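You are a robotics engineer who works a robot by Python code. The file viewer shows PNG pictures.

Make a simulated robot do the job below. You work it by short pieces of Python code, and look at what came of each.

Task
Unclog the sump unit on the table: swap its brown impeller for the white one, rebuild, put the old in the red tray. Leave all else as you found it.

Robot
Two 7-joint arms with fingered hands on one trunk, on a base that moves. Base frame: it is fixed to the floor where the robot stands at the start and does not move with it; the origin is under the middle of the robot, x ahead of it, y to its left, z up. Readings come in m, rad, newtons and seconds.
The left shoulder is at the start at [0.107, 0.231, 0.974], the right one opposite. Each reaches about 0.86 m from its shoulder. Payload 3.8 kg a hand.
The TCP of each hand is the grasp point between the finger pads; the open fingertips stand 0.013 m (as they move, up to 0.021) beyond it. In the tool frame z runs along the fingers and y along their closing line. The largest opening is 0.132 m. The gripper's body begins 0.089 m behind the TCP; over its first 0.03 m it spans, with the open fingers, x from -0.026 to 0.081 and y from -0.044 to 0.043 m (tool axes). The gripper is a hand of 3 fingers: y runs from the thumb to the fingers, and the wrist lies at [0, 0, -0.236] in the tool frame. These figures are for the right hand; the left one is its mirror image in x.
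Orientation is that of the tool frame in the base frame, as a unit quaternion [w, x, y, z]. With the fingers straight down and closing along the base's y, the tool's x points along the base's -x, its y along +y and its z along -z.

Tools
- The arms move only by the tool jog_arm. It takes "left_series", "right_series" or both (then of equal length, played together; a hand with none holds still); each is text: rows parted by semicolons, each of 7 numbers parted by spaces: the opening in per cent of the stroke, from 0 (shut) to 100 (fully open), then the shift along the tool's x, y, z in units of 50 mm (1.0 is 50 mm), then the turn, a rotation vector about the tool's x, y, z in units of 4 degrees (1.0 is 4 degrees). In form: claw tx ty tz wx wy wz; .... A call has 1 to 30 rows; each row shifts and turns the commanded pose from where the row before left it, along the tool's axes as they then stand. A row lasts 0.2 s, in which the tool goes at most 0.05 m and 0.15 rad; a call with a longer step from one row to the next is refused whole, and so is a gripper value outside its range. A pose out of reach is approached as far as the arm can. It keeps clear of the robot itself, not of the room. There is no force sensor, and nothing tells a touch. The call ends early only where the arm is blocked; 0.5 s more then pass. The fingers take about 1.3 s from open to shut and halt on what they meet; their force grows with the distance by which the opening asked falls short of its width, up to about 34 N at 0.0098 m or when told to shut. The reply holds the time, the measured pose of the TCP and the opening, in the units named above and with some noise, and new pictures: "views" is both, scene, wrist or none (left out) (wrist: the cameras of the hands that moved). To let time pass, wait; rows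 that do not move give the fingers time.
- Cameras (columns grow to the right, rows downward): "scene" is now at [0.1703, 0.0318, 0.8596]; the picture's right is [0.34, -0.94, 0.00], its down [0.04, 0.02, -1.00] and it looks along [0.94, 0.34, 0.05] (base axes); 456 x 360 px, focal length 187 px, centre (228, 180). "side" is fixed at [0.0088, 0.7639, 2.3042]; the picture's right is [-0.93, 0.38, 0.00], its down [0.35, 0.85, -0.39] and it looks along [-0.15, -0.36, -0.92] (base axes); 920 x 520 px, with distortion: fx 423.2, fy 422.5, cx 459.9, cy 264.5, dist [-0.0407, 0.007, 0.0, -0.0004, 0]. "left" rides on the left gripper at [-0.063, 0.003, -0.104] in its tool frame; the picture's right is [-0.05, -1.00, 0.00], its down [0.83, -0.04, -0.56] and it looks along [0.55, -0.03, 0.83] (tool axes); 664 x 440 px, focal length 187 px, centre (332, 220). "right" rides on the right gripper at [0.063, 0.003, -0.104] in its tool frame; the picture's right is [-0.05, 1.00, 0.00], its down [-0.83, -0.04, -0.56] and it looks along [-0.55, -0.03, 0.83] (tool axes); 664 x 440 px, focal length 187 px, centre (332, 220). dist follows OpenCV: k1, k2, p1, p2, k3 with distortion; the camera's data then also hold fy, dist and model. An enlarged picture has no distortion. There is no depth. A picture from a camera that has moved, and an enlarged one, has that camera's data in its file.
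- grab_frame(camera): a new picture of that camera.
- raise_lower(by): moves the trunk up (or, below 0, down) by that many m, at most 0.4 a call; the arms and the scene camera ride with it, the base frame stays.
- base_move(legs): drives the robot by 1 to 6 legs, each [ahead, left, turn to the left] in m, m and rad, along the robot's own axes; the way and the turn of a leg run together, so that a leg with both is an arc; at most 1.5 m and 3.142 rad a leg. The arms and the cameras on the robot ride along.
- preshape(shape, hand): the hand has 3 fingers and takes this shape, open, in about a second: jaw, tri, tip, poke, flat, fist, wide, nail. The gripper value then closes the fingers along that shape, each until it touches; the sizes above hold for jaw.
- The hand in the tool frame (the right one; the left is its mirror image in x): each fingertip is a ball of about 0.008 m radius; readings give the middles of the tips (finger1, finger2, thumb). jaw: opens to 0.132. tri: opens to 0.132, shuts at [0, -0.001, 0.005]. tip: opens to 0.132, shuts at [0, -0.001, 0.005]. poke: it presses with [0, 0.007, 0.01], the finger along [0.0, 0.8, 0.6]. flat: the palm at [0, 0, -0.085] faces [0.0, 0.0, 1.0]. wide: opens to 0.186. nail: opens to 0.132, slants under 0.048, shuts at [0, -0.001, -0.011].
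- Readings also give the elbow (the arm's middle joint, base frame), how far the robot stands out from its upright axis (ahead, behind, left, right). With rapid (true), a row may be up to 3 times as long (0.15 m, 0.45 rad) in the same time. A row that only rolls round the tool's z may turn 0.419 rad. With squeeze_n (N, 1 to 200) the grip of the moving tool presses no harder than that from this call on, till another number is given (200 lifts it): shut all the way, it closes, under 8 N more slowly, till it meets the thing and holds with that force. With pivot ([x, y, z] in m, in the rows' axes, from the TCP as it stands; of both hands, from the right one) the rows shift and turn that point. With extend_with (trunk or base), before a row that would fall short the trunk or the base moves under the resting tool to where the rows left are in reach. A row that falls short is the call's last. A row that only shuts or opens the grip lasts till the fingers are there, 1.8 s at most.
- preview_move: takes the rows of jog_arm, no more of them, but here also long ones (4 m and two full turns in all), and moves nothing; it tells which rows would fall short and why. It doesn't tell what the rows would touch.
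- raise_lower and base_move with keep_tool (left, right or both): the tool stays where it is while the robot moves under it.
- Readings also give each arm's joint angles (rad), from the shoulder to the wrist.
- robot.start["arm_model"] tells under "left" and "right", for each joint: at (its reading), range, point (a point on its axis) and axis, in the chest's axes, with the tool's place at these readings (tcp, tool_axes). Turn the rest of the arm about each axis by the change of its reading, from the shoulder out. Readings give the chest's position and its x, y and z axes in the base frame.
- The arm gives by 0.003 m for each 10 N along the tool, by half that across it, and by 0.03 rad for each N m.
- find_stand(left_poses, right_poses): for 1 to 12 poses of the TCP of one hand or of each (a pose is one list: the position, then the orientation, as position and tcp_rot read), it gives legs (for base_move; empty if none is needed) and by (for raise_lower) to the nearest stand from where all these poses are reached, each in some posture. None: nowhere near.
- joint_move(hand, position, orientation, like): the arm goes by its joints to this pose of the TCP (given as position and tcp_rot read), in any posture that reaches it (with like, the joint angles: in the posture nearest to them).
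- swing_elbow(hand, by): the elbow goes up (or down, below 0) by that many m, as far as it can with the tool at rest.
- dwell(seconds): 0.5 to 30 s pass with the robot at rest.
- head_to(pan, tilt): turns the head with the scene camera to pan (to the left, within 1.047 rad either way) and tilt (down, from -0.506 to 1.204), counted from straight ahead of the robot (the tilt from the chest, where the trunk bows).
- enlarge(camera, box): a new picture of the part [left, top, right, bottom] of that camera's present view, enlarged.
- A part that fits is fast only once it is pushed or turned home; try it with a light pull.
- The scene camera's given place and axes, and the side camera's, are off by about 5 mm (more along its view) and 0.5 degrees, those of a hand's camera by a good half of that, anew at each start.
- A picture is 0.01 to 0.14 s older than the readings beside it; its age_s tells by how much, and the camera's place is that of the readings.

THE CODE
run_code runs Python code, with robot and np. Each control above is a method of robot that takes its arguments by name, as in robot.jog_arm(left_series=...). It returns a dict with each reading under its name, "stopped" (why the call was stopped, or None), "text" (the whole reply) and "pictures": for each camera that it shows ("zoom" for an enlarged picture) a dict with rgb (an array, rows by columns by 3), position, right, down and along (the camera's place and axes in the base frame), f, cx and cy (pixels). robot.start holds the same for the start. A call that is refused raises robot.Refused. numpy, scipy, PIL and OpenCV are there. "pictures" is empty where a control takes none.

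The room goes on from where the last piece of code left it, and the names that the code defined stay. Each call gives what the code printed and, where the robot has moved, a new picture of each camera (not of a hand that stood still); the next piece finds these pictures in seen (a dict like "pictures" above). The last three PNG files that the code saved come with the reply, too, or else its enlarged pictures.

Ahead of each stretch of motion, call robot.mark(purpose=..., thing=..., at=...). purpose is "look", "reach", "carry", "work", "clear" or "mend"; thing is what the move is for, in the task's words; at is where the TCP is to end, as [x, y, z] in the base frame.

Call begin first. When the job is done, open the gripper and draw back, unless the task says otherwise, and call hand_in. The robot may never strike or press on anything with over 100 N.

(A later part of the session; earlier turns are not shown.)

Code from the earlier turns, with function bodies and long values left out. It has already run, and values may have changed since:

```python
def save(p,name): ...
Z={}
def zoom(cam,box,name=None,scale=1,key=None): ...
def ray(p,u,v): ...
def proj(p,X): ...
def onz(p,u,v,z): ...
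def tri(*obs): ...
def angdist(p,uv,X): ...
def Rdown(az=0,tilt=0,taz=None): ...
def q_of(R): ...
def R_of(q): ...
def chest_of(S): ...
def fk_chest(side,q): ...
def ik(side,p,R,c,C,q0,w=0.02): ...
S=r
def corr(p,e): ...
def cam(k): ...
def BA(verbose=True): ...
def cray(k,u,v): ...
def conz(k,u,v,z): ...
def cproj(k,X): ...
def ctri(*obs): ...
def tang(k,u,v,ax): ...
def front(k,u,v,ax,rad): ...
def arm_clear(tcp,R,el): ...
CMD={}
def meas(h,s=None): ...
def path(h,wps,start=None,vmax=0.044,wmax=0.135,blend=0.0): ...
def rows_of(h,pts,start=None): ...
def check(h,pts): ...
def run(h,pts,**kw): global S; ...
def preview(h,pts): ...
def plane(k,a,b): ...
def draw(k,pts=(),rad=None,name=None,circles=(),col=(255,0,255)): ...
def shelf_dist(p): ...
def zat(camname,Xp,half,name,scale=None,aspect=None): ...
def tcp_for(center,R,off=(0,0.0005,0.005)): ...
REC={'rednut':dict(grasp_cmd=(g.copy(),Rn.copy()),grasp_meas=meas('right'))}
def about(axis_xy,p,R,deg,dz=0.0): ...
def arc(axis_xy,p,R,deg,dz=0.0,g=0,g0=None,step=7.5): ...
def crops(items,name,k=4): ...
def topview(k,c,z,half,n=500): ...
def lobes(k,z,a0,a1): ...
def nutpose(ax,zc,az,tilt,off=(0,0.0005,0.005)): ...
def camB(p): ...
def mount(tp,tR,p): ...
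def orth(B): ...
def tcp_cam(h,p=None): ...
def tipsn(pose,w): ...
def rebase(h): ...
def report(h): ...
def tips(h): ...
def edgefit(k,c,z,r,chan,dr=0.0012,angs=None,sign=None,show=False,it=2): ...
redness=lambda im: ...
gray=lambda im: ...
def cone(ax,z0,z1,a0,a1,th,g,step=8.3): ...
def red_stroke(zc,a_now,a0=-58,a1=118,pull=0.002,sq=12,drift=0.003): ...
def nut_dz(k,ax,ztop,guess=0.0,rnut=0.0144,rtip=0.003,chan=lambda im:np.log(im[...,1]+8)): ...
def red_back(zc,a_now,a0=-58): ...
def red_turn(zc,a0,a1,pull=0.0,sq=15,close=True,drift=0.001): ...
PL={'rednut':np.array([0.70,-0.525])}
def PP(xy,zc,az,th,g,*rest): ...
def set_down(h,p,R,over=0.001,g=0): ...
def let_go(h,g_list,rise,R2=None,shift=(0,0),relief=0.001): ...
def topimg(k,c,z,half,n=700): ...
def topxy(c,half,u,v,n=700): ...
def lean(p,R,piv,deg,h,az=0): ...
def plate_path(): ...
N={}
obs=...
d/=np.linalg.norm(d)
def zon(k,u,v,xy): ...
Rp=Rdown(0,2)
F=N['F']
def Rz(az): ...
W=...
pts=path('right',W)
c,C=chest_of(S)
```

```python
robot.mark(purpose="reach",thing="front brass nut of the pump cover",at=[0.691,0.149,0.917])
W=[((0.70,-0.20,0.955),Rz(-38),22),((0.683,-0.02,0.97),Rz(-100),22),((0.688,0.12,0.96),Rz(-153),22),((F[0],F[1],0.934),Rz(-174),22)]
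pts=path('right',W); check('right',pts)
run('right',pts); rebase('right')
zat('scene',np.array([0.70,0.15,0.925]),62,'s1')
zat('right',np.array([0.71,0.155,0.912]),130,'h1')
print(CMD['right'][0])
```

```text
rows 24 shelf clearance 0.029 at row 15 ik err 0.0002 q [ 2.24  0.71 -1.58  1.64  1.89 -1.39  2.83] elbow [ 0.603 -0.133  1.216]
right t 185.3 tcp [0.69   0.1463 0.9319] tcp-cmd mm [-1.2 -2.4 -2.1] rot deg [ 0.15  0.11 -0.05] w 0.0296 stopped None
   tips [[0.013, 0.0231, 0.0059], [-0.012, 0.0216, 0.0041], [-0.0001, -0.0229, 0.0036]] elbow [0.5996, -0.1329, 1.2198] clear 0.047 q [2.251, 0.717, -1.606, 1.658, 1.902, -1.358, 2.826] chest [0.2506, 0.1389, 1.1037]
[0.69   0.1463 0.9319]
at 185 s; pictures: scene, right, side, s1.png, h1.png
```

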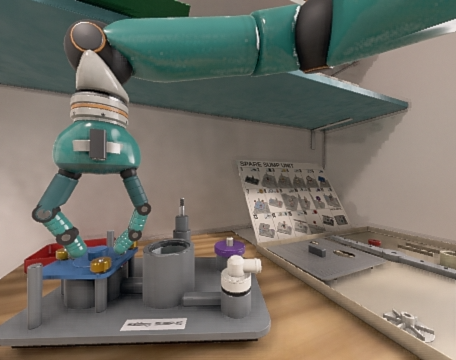

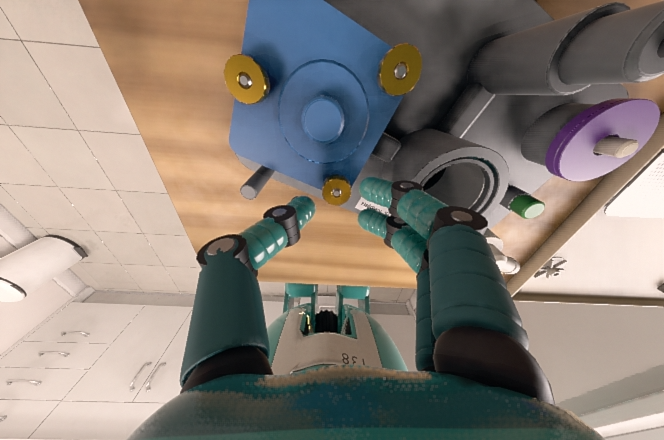

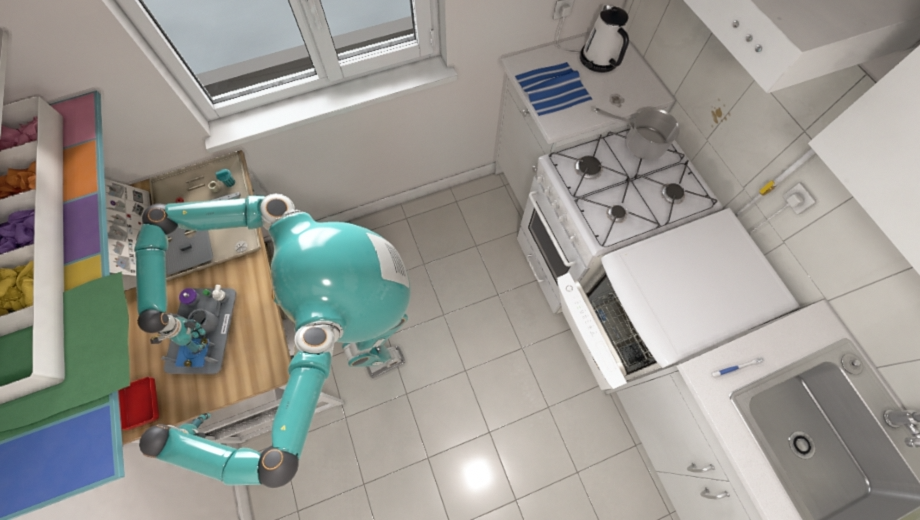

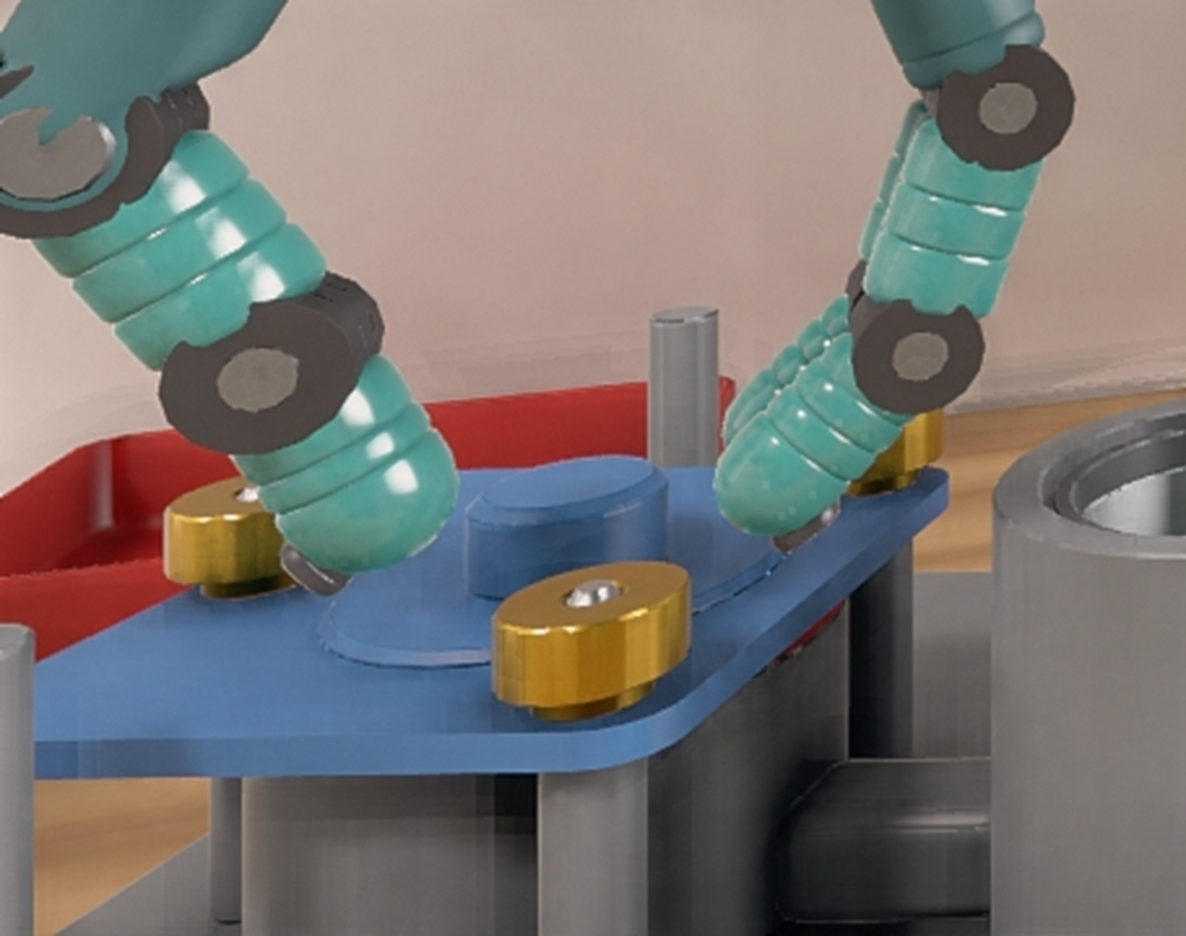

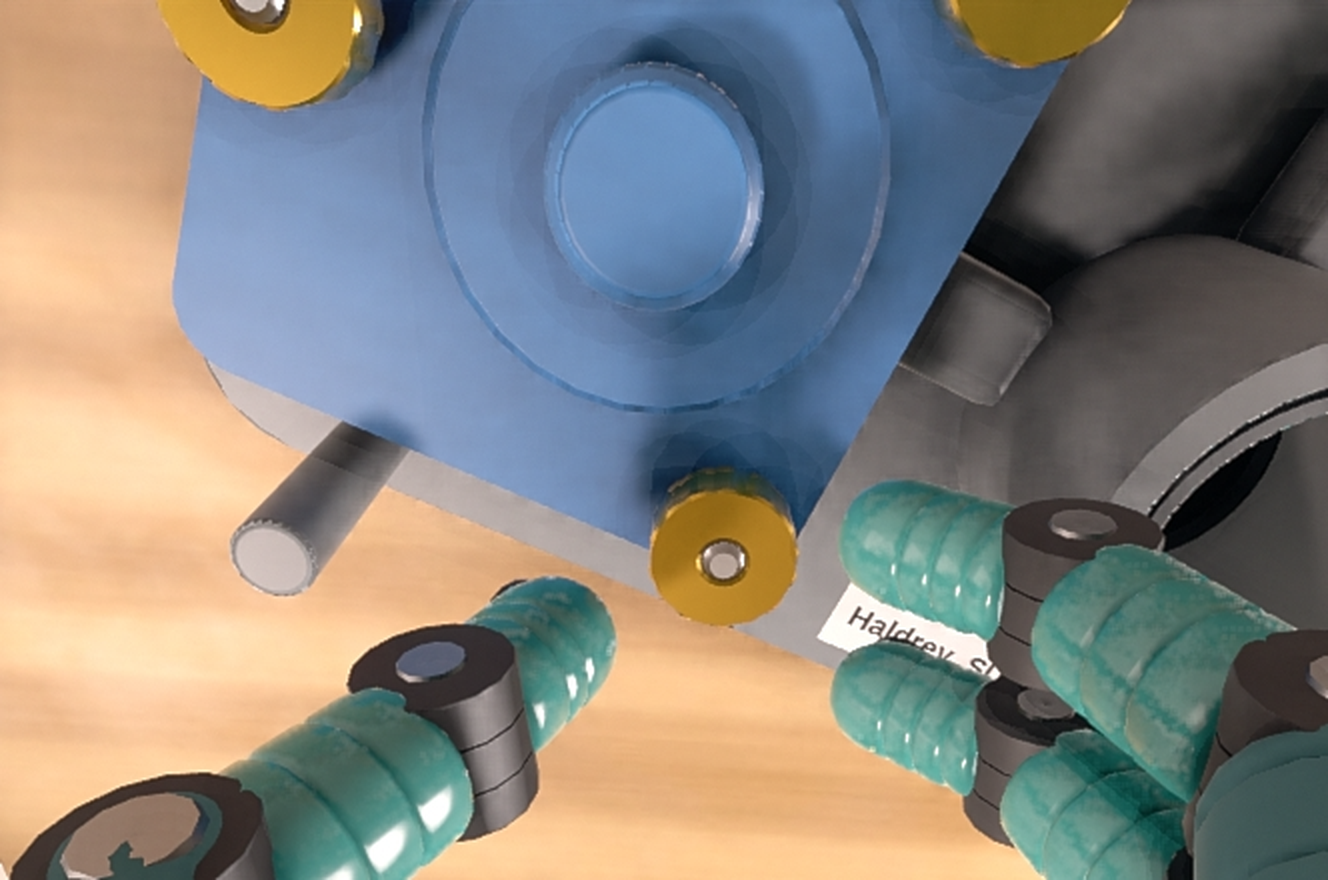

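```python
zoom('right',[200,20,470,199],'h2',2)
k='h1'
print('F',conz(k,723,561,0.9113),'with scene',ctri((k,723,561),('s1',595,594)),'side',ctri((k,723,561),('cd',863,229)))
print('edgeF',edgefit(k,conz(k,723,561,0.9113)[:2],0.9113,0.0108,lambda im:im[...,0]-im[...,2],dr=0.0012,it=3,angs=np.arange(80,281,5)))
P=np.array([conz(k,*uv,0.9100) for uv in [(547,190),(763,190),(655,62),(655,310)]]); print('boss',P, np.linalg.norm(P[0]-P[1]),np.linalg.norm(P[2]-P[3]),P.mean(0))
P=np.array([conz(k,*uv,0.8974) for uv in [(422,130),(890,130),(660,412)]]); print('disc',P,np.linalg.norm(P[0]-P[1]))
print('postF',conz(k,272,559,0.9165))
pt,Rt=CMD['right']
def on_toolx(k,u,v,x):
    o=cam(k)['position']; r=cray(k,u,v); r=r[1] if isinstance(r,tuple) else r
    ol=(o-pt)@Rt; rl=r@Rt; return ol+rl*(x-ol[0])/rl[0]
for nm,uv,x in [('th nail low',(333,597),0),('th nail out',(283,562),0),('th low',(370,571),0),('th in',(458,485),0),('th out',(235,460),0),('th joint',(257,379),-0.010),('th joint low',(240,453),-0.009),('th joint out',(160,395),-0.009),
                ('f nail low',(786,553),-0.012),('f nail out',(839,512),-0.012),('f low',(765,535),-0.012),('f in',(715,485),-0.012),('f out',(905,420),-0.012),('f joint',(920,356),-0.021),('f joint out',(984,350),-0.021),('f mid',(1008,108),-0.022)]:
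    print(nm,np.round(on_toolx('s1',*uv,x),4))
```

```text
F [0.6924 0.146  0.9113] with scene (array([0.692 , 0.1473, 0.9108]), array([0.0013, 0.0013])) side (array([0.692 , 0.1467, 0.9096]), array([0.0009, 0.0009]))
edgeF (array([0.6925, 0.1459]), np.float64(0.010693143850881595), 8.202804466596325e-05)
boss [[0.7384 0.1698 0.91  ]
 [0.7398 0.1445 0.91  ]
 [0.7515 0.1575 0.91  ]
 [0.7258 0.1568 0.91  ]] 0.02529883474911942 0.025781462772073157 [0.7389 0.1572 0.91  ]
disc [[0.7428 0.1869 0.8974]
 [0.7459 0.1285 0.8974]
 [0.709  0.1561 0.8974]] 0.05845503151335734
postF [0.6918 0.2083 0.9165]
th nail low [ 0.     -0.0291  0.0149]
th nail out [ 0.     -0.034   0.0096]
th low [ 0.     -0.0255  0.0124]
th in [ 0.     -0.0165  0.0032]
th out [ 0.     -0.0386 -0.0038]
th joint [-0.01   -0.0346 -0.0158]
th joint low [-0.009  -0.0363 -0.007 ]
th joint out [-0.009  -0.0435 -0.015 ]
f nail low [-0.012   0.0201  0.0151]
f nail out [-0.012   0.0263  0.0108]
f low [-0.012   0.0176  0.0122]
f in [-0.012   0.012   0.0046]
f out [-0.012   0.0342 -0.0003]
f joint [-0.021   0.0354 -0.0112]
f joint out [-0.021   0.0432 -0.0109]
f mid [-0.022   0.046  -0.0436]
at 185 s; pictures: h2.png
```

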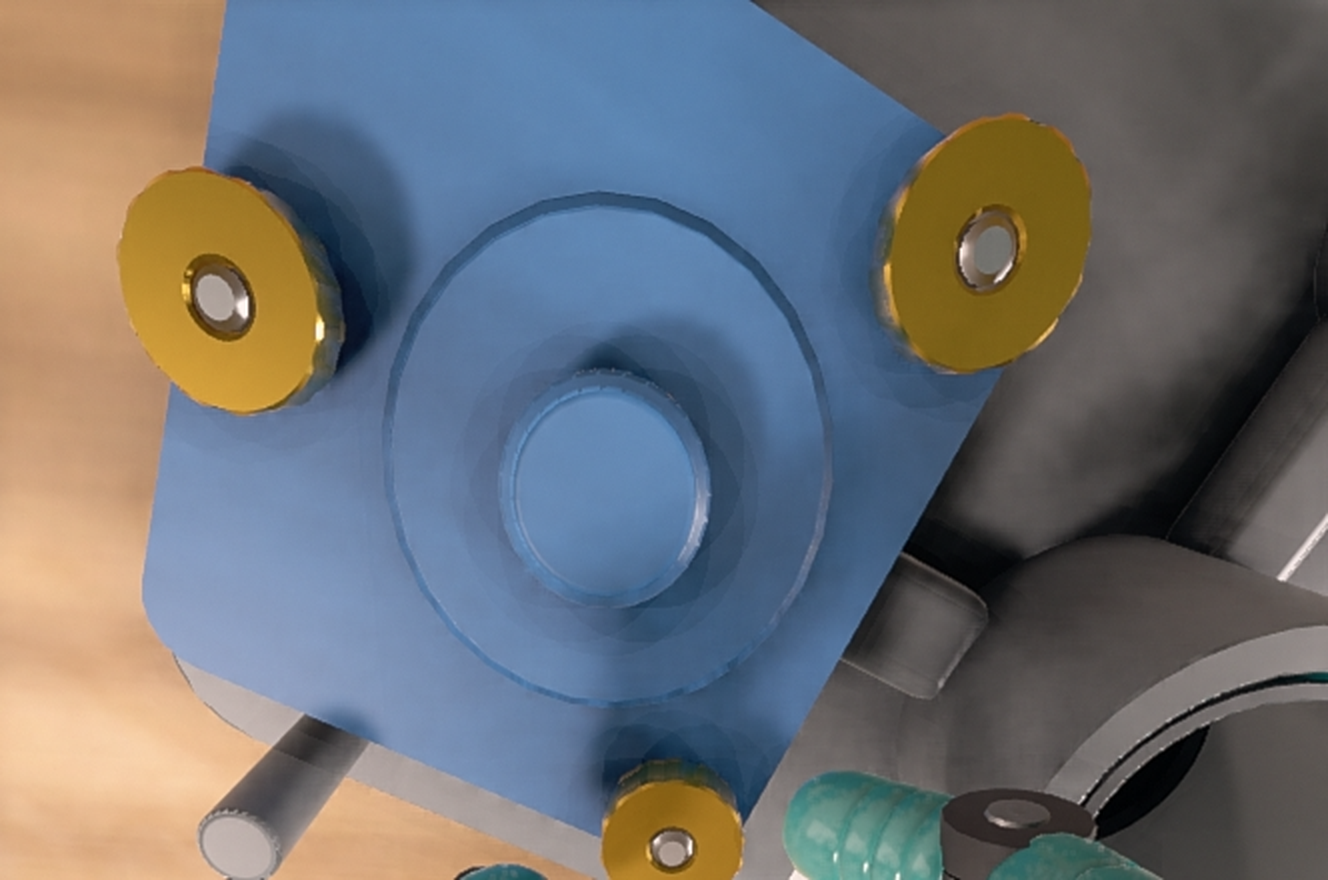

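```python
k='h2'
NH={'F':conz(k,672,849,0.9113),'L':conz(k,217,297,0.9113),'B':conz(k,991,249,0.9113),'boss':conz(k,604,492,0.9114)}
print({a:np.round(b,4) for a,b in NH.items()})
AX={'F':np.array([0.692,0.1464])}
def rolls(p,a0,a1,g,ramp=(8,16),top=23.4):
    d=abs(a1-a0); sg=np.sign(a1-a0); r=list(ramp)
    if d<2*sum(r)+5: n=int(np.ceil(d/12)); st=[d/n]*n
    else:
        mid=d-sum(r)-(r[-1] if r else 0); n=int(np.ceil(mid/top)); st=r+[mid/n]*n+r[-1:]
    return [(np.array(p,float),Rz(a0+sg*a),g) for a in np.cumsum(st)]
p=np.r_[AX['F'],0.9158]
run('right',[(p+[0,0,0.008],Rz(-174),21),(p+[0,0,0.002],Rz(-174),20),(p,Rz(-174),20)])
print(tips('right'))
zat('scene',np.array([0.70,0.15,0.915]),50,'s1')
zat('right',np.array([0.692,0.146,0.912]),70,'h1')
preview('right',[(p,Rz(-174),0)]+rolls(p,-174,152,0))
```

```text
{'F': array([0.6924, 0.146 , 0.9113]), 'L': array([0.7558, 0.2   , 0.9113]), 'B': array([0.7644, 0.1169, 0.9113]), 'boss': array([0.7392, 0.1574, 0.9114])}
right t 186.4 tcp [0.6922 0.1455 0.9167] tcp-cmd mm [ 0.2 -0.9  0.9] rot deg [0.17 0.14 0.22] w 0.0267 stopped None
   tips [[0.0113, 0.0195, 0.005], [-0.012, 0.0205, 0.0051], [-0.0001, -0.0229, 0.0036]] elbow [0.6038, -0.1308, 1.2144] clear 0.055 q [2.227, 0.707, -1.616, 1.656, 1.876, -1.337, 2.827] chest [0.2508, 0.1389, 1.1034]
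[[0.7055 0.1273 0.9117]
 [0.6825 0.1238 0.9116]
 [0.6896 0.1683 0.9132]]
every row is in reach
right fingertips at the last pose, as now bent (base frame): [[0.693, 0.123, 0.911], [0.671, 0.134, 0.911], [0.702, 0.167, 0.911]]
at 186 s; pictures: scene, right, side, s1.png, h1.png
```

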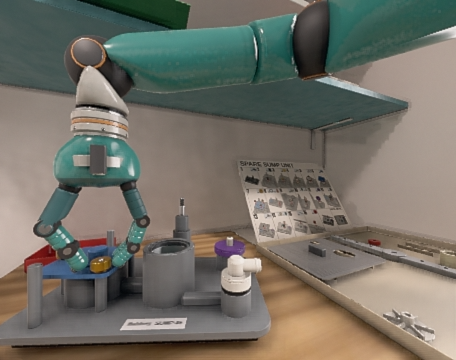

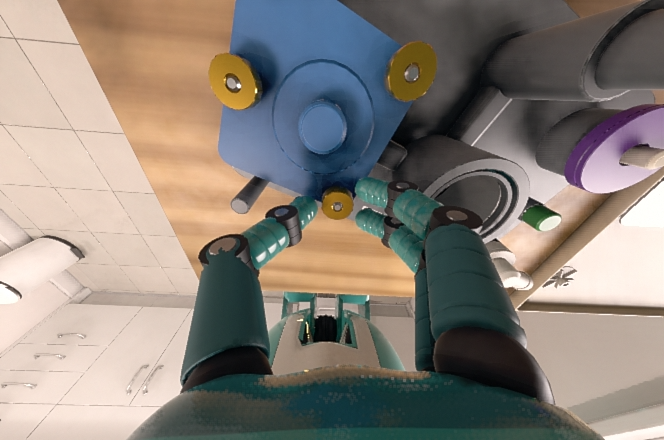

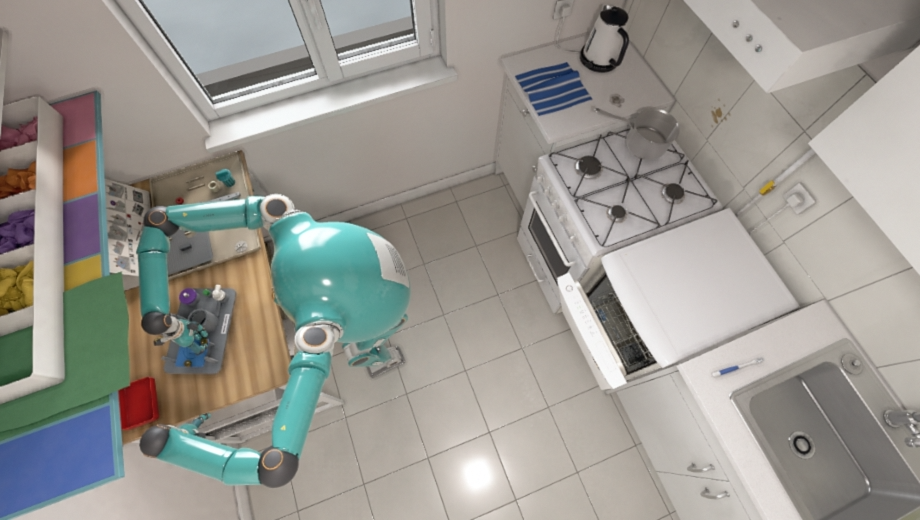

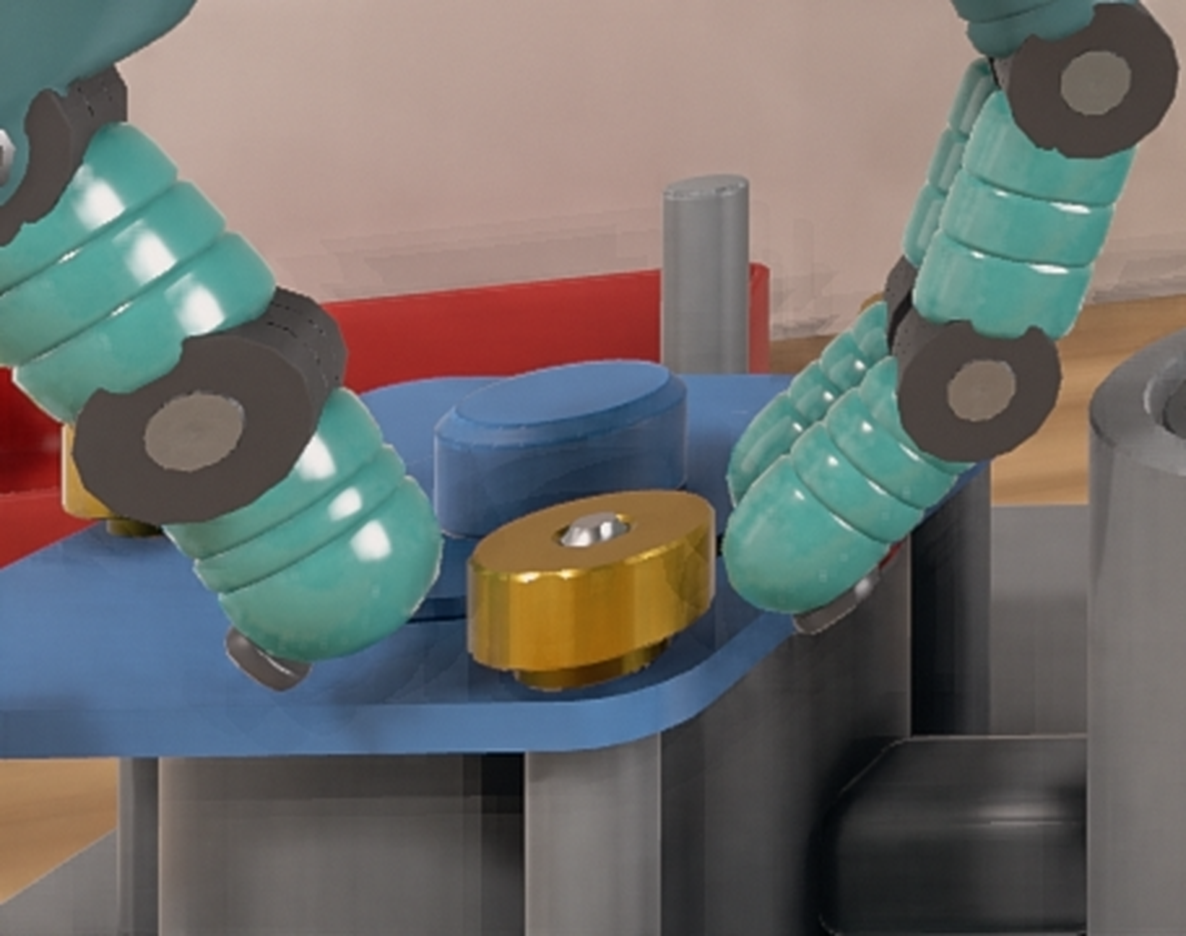

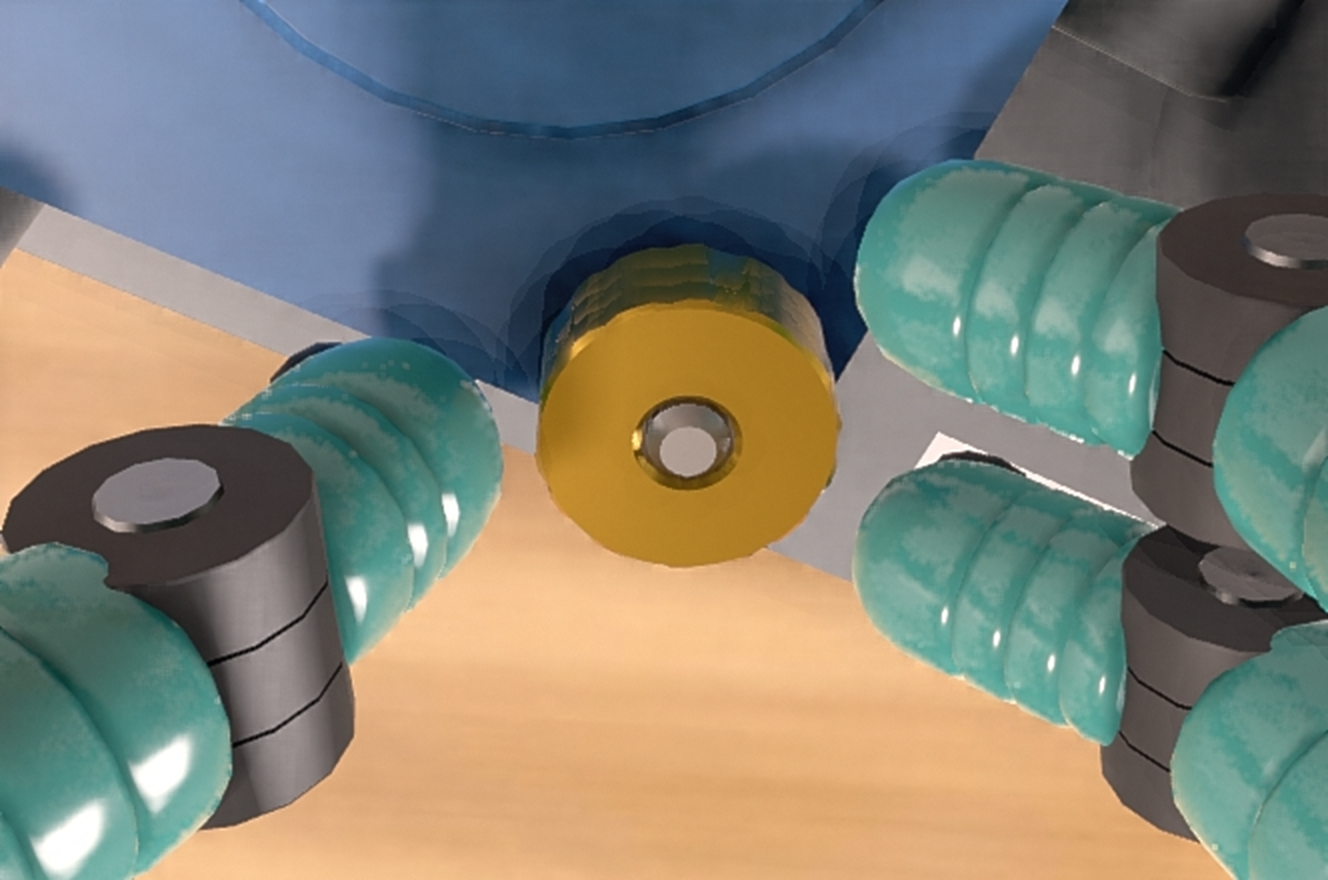

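```python
Z['s_F0']=Z['s1']; Z['h_F0']=Z['h1']
robot.mark(purpose="work",thing="front brass nut of the pump cover",at=[0.692,0.146,0.916])
p=np.r_[AX['F'],0.9146]
run('right',[(p,Rz(-174),16),(p,Rz(-174),0)]+rolls(p,-174,152,0),squeeze_n=16)
print(tips('right'))
zat('scene',np.array([0.70,0.15,0.915]),50,'s1')
zat('right',np.array([0.692,0.146,0.912]),70,'h1')
```

```text
right t 190.9 tcp [0.6903 0.1479 0.9156] tcp-cmd mm [-1.7  1.5  1. ] rot deg [-0.31 -0.02  0.47] w 0.0138 stopped None
   tips [[0.0124, 0.0114, 0.0049], [-0.0118, 0.0103, 0.0037], [0.0, -0.0169, 0.0024]] elbow [0.6153, -0.1435, 1.1487] clear 0.073 q [1.988, 0.674, -1.299, 1.653, 1.665, -1.58, -2.815] chest [0.25, 0.1389, 1.1067]
[[0.696  0.132  0.9108]
 [0.6751 0.1442 0.9119]
 [0.6981 0.1629 0.9131]]
at 191 s; pictures: scene, right, side, s1.png, h1.png
```

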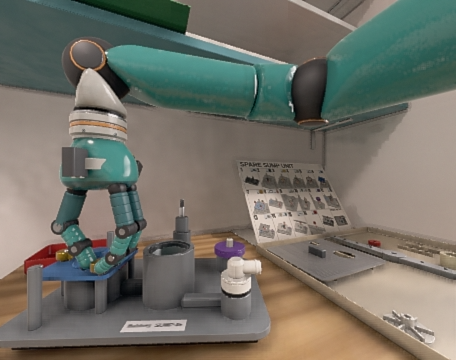

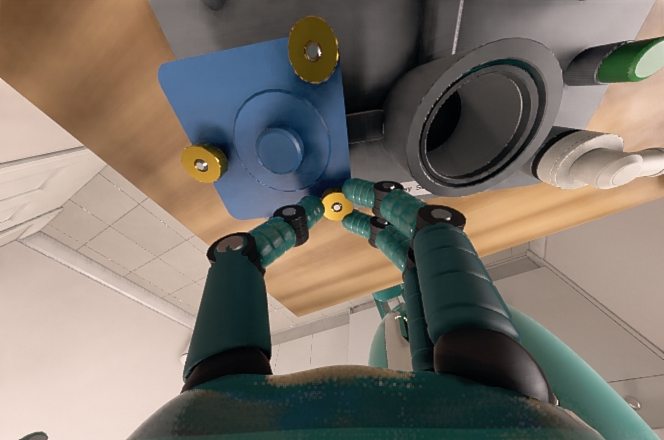

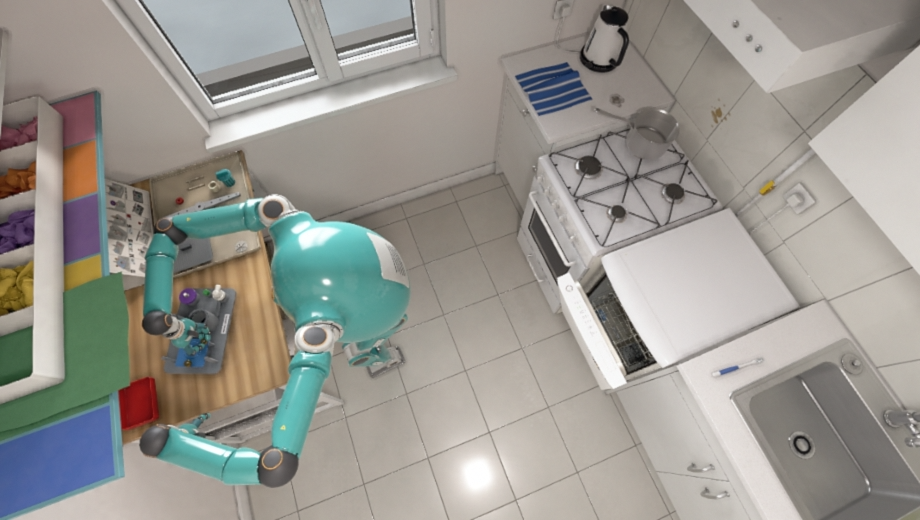

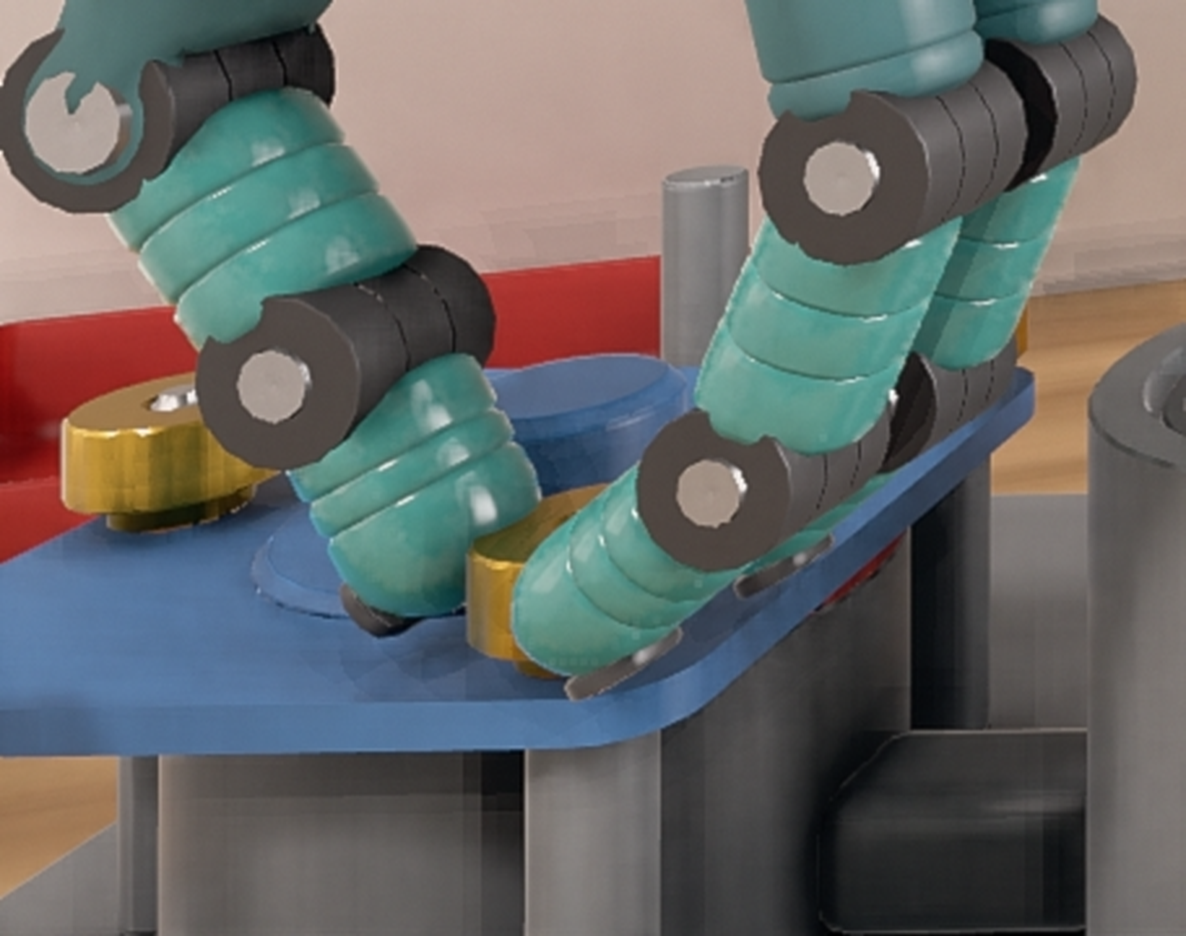

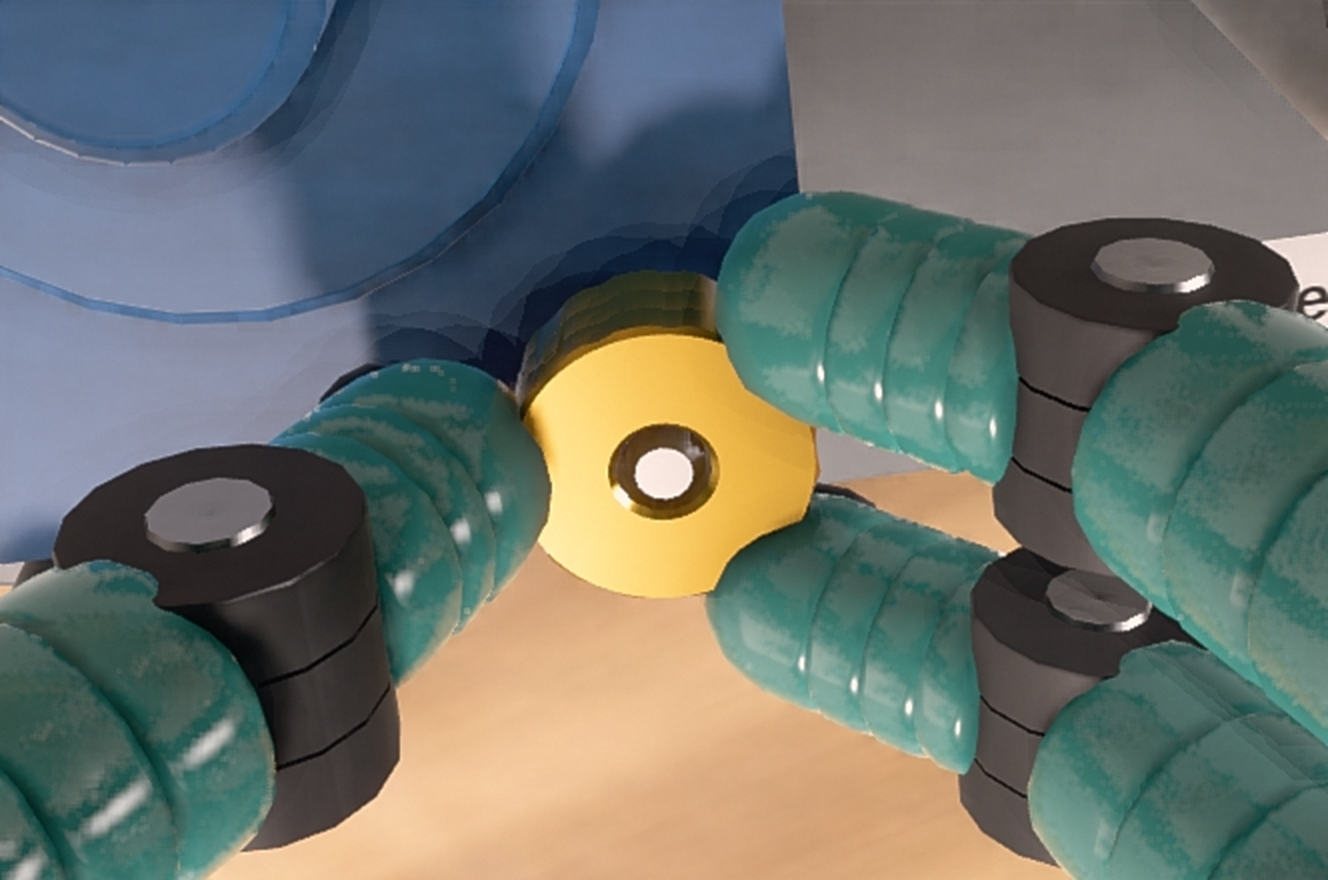

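```python
def bore(k,ax,ztop,r=0.0038,dr=0.0016):
    f=lambda im:(im[...,0]-im[...,2])/(im.sum(-1)+30)*300
    c=np.array(ax[:2],float)
    # coarse: centroid of the non-yellow blob nearest to the guess
    im=Z[k]['rgb'].astype(float); y=f(im)
    from scipy import ndimage as ndi
    m=ndi.binary_closing(y>45,iterations=2); lab,n=ndi.label(m); u,v=cproj(k,np.r_[c,ztop])
    best=None
    for i in range(1,n+1):
        mi=lab==i
        if mi.sum()<3000: continue
        hole=ndi.binary_fill_holes(mi)&~mi
        if hole.sum()<200: continue
        hl,hn=ndi.label(hole); j=1+np.argmax(ndi.sum(hole,hl,range(1,hn+1))); cy,cx=ndi.center_of_mass(hl==j)
        d=np.hypot(cx-u,cy-v)
        if best is None or d<best[0]: best=(d,cx,cy)
    return conz(k,best[1],best[2],ztop),best
for k,z in (('h_F0',0.911),('h1',0.9119)):
    print(bore(k,AX['F'],z))
print(conz('h_F0',686,443,0.911),conz('h1',664,471,0.9119))
```

```text
(array([0.6918, 0.1447, 0.911 ]), (np.float64(24.047479351808562), np.float64(686.5972251867663), np.float64(437.8275346851654)))
(array([0.69  , 0.1473, 0.9119]), (np.float64(27.22615241433709), np.float64(666.8888123924269), np.float64(469.7955249569707)))
[0.6913 0.1447 0.911 ] [0.69   0.1475 0.9119]
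at 191 s; pictures: none, as the robot has not moved
```

```python
def centre(ax,ztop,name='hc',half=70):
    "hand picture: sets CMD to the picture's pose, returns the nut's axis in the same (noisy) frame"
    fr=robot.grab_frame(camera='right')['pictures']['right']; pose=tcp_cam('right',fr)
    zat('right',np.r_[ax[:2],ztop],half,name)
    c,b=bore(name,ax,ztop); CMD['right']=pose
    print('nut',np.round(c,4),'nut-tcp mm',np.round((c-pose[0])*1000,1))
    assert np.linalg.norm(c[:2]-ax[:2])<0.006
    return c[:2]
def wind(a_now,a0,up=0.001,g=20):
    p,R=CMD['right']; p=p+[0,0,up]
    return run('right',[(p,Rz(a_now),g)]+rolls(p,a_now,a0,g,ramp=(14,)))
def stroke(ax,z,a0,a1,sq=16,pull=0.0):
    p=np.r_[ax[:2],z]
    pts=[(p,Rz(a0),16),(p,Rz(a0),0)]+rolls(p,a0,a1,0)
    if pull: pts+=[(p+[0,0,pull],Rz(a1),0)]
    ok=run('right',pts,squeeze_n=sq); print(np.round(tips('right')[:,2],4)); return ok
wind(152,-174)
c=centre(AX['F'],0.9119)
zat('scene',np.array([0.70,0.15,0.915]),50,'s0')
stroke(c,0.9150,-174,152,pull=0.0025)
zat('right',np.array([0.692,0.146,0.912]),70,'h1')
```

```text
right t 194.6 tcp [0.6907 0.1468 0.9174] tcp-cmd mm [-1.3  0.4  1.8] rot deg [-0.26  0.06 -0.32] w 0.0282 stopped None
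   tips [[0.0116, 0.0215, 0.0048], [-0.0118, 0.0211, 0.0049], [-0.0007, -0.0236, 0.0035]] elbow [0.6028, -0.1348, 1.2107] clear 0.058 q [2.222, 0.702, -1.614, 1.651, 1.873, -1.342, 2.834] chest [0.2506, 0.1394, 1.1049]
nut [0.6893 0.1465 0.9119] nut-tcp mm [-1.4 -0.3 -5.5]
right t 199.3 tcp [0.6891 0.1473 0.9153] tcp-cmd mm [-0.2  0.8 -2.2] rot deg [-0.1  -0.08  0.8 ] w 0.0141 stopped None
   tips [[0.0124, 0.0116, 0.0057], [-0.0121, 0.0088, 0.0043], [0.0002, -0.0177, 0.0037]] elbow [0.6153, -0.1395, 1.1482] clear 0.074 q [1.995, 0.684, -1.302, 1.669, 1.67, -1.574, -2.815] chest [0.2503, 0.1398, 1.1036]
[0.9096 0.911  0.9116]
at 199 s; pictures: scene, side, hc.png, s0.png, h1.png
```

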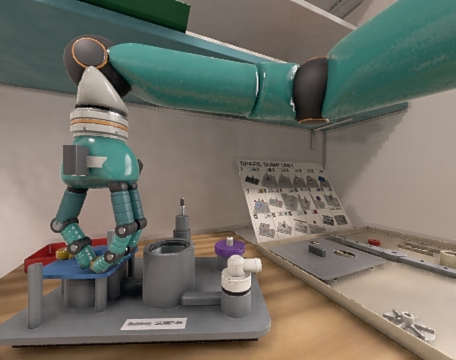

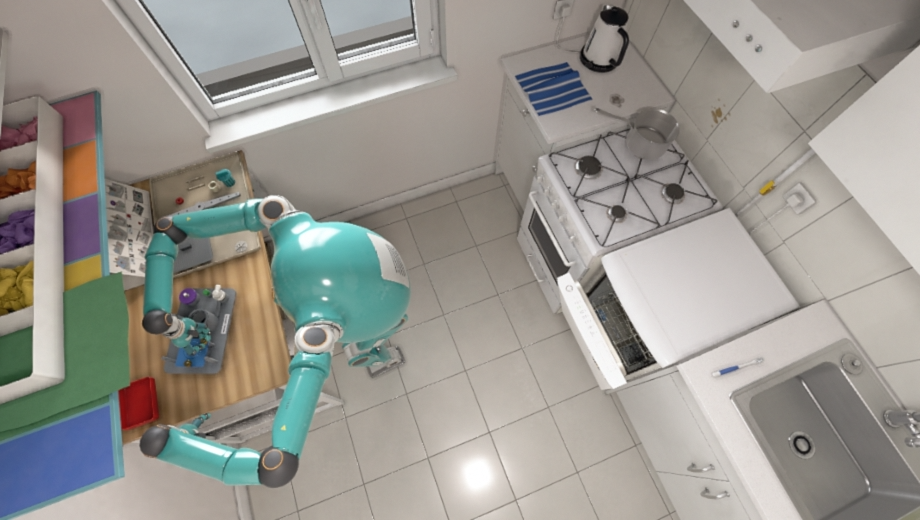

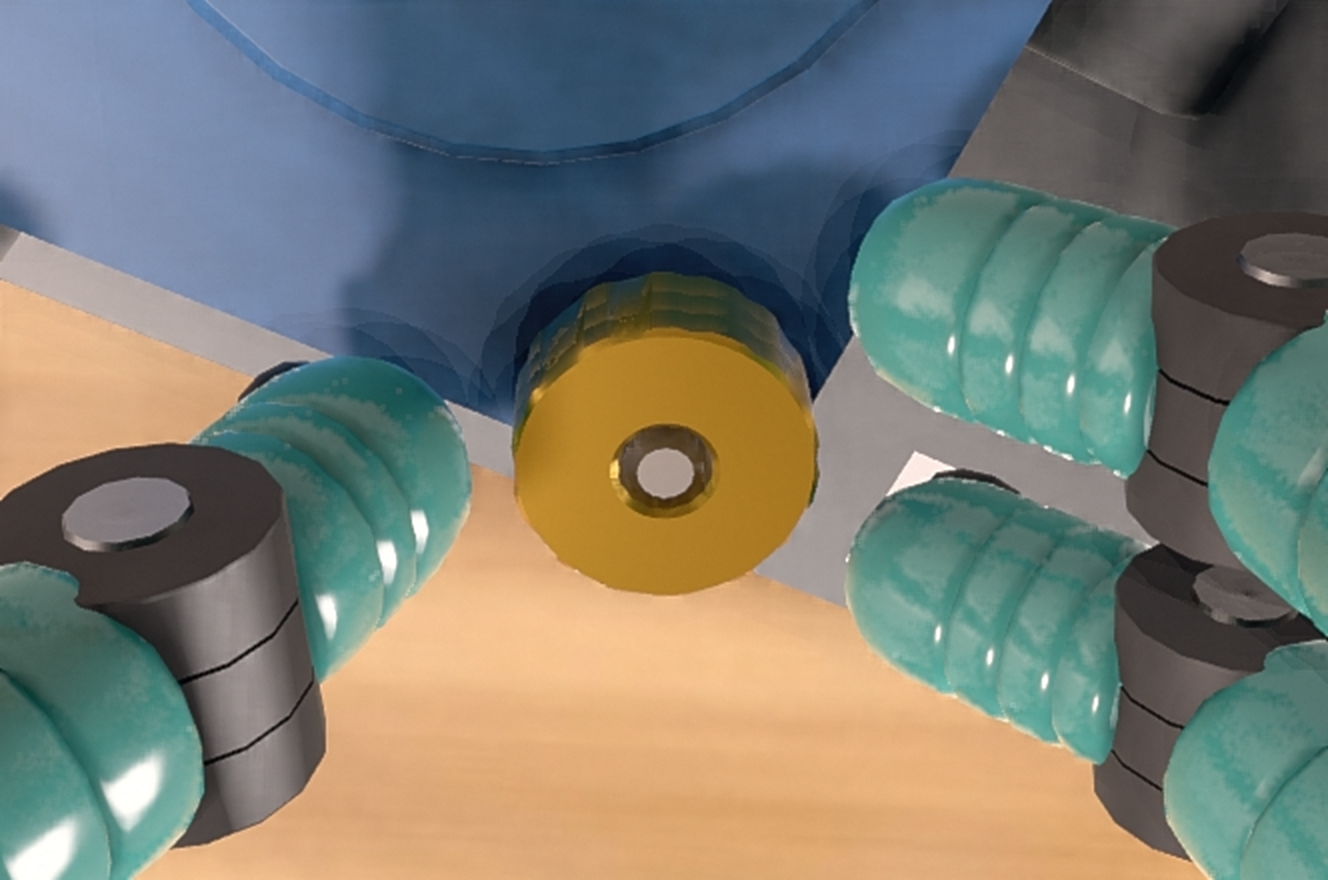

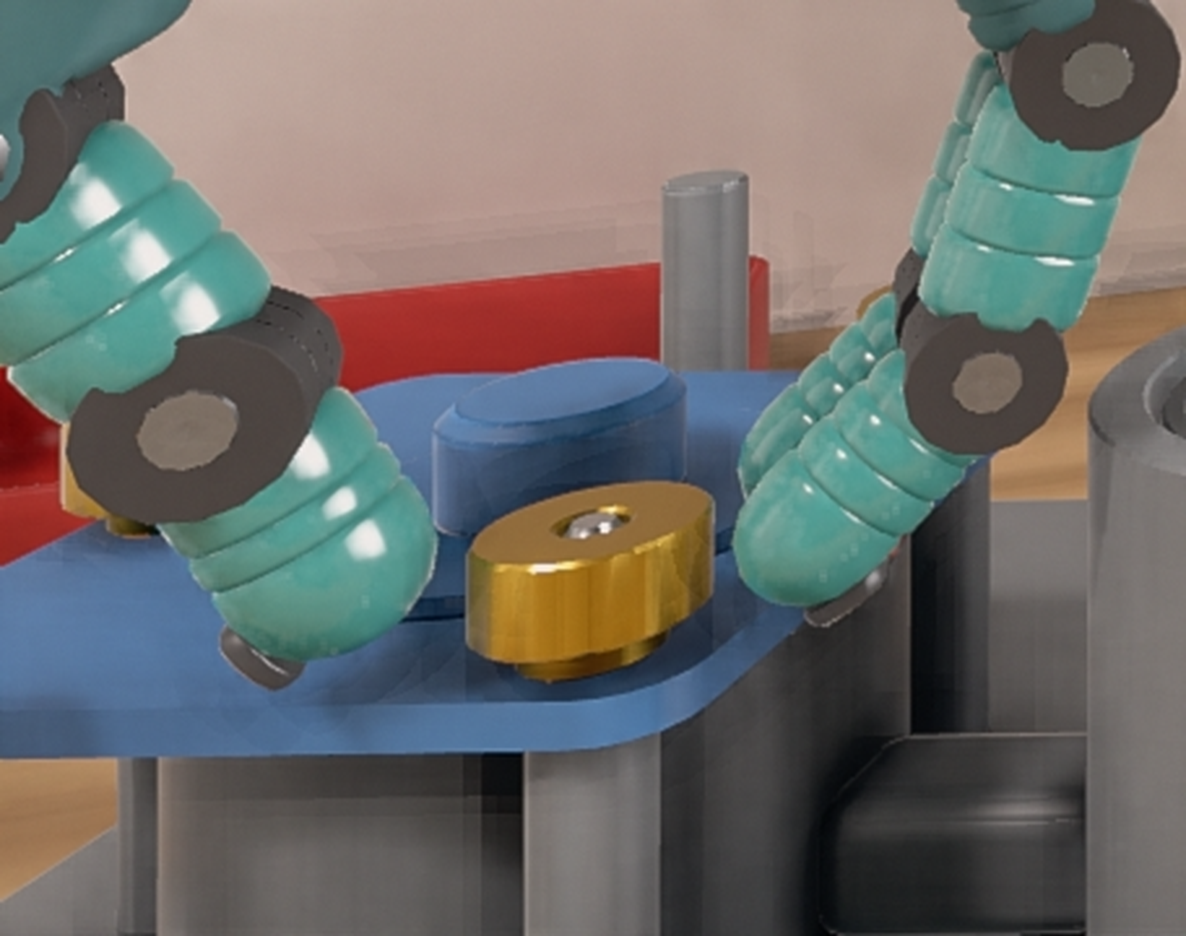

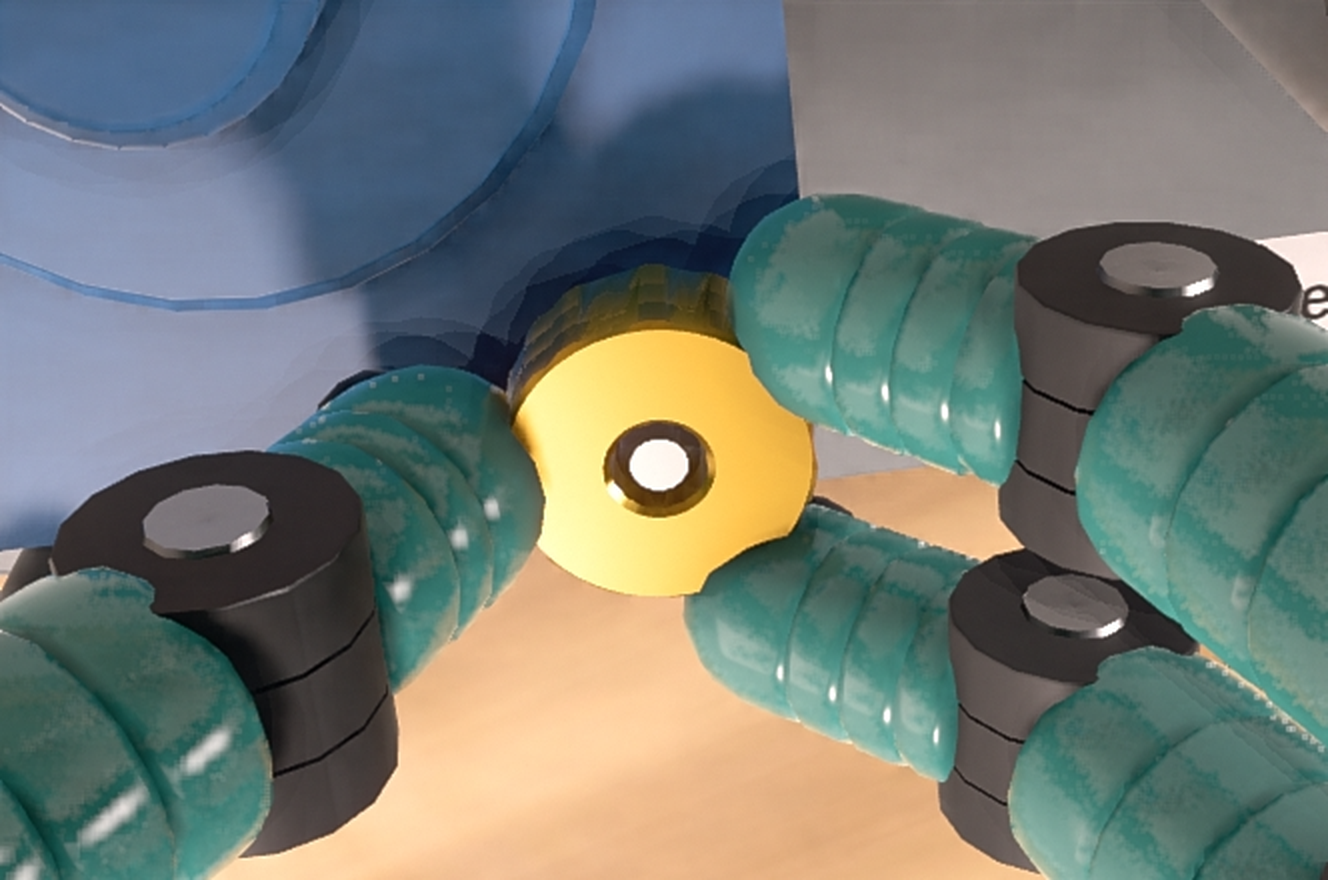

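```python
AX['F']=np.array([0.690,0.1467])
wind(152,-174,up=-0.001)
c=centre(AX['F'],0.9126)
stroke(c,0.9155,-174,152,pull=0.0025)
zat('right',np.array([0.690,0.147,0.913]),70,'h1')
```

```text
right t 203.0 tcp [0.6898 0.1469 0.9152] tcp-cmd mm [ 0.5  0.4 -1.3] rot deg [ 0.04 -0.    0.07] w 0.0257 stopped None
   tips [[0.0125, 0.0215, 0.0048], [-0.0119, 0.0222, 0.0056], [0.0005, -0.0229, 0.0041]] elbow [0.6069, -0.1373, 1.207] clear 0.060 q [2.197, 0.707, -1.595, 1.663, 1.852, -1.347, 2.838] chest [0.2504, 0.1401, 1.1072]
nut [0.6917 0.1473 0.9126] nut-tcp mm [ 1.9  0.4 -2.6]
right t 207.8 tcp [0.6913 0.1463 0.9163] tcp-cmd mm [-0.4 -1.  -1.7] rot deg [0.1  0.01 0.5 ] w 0.0138 stopped None
   tips [[0.0119, 0.0102, 0.0046], [-0.0117, 0.011, 0.0047], [0.0001, -0.0183, 0.0031]] elbow [0.6168, -0.1454, 1.1459] clear 0.072 q [1.981, 0.681, -1.295, 1.658, 1.665, -1.578, -2.819] chest [0.2507, 0.1401, 1.107]
[0.9116 0.9116 0.9132]
at 208 s; pictures: scene, side, hc.png, h1.png
```

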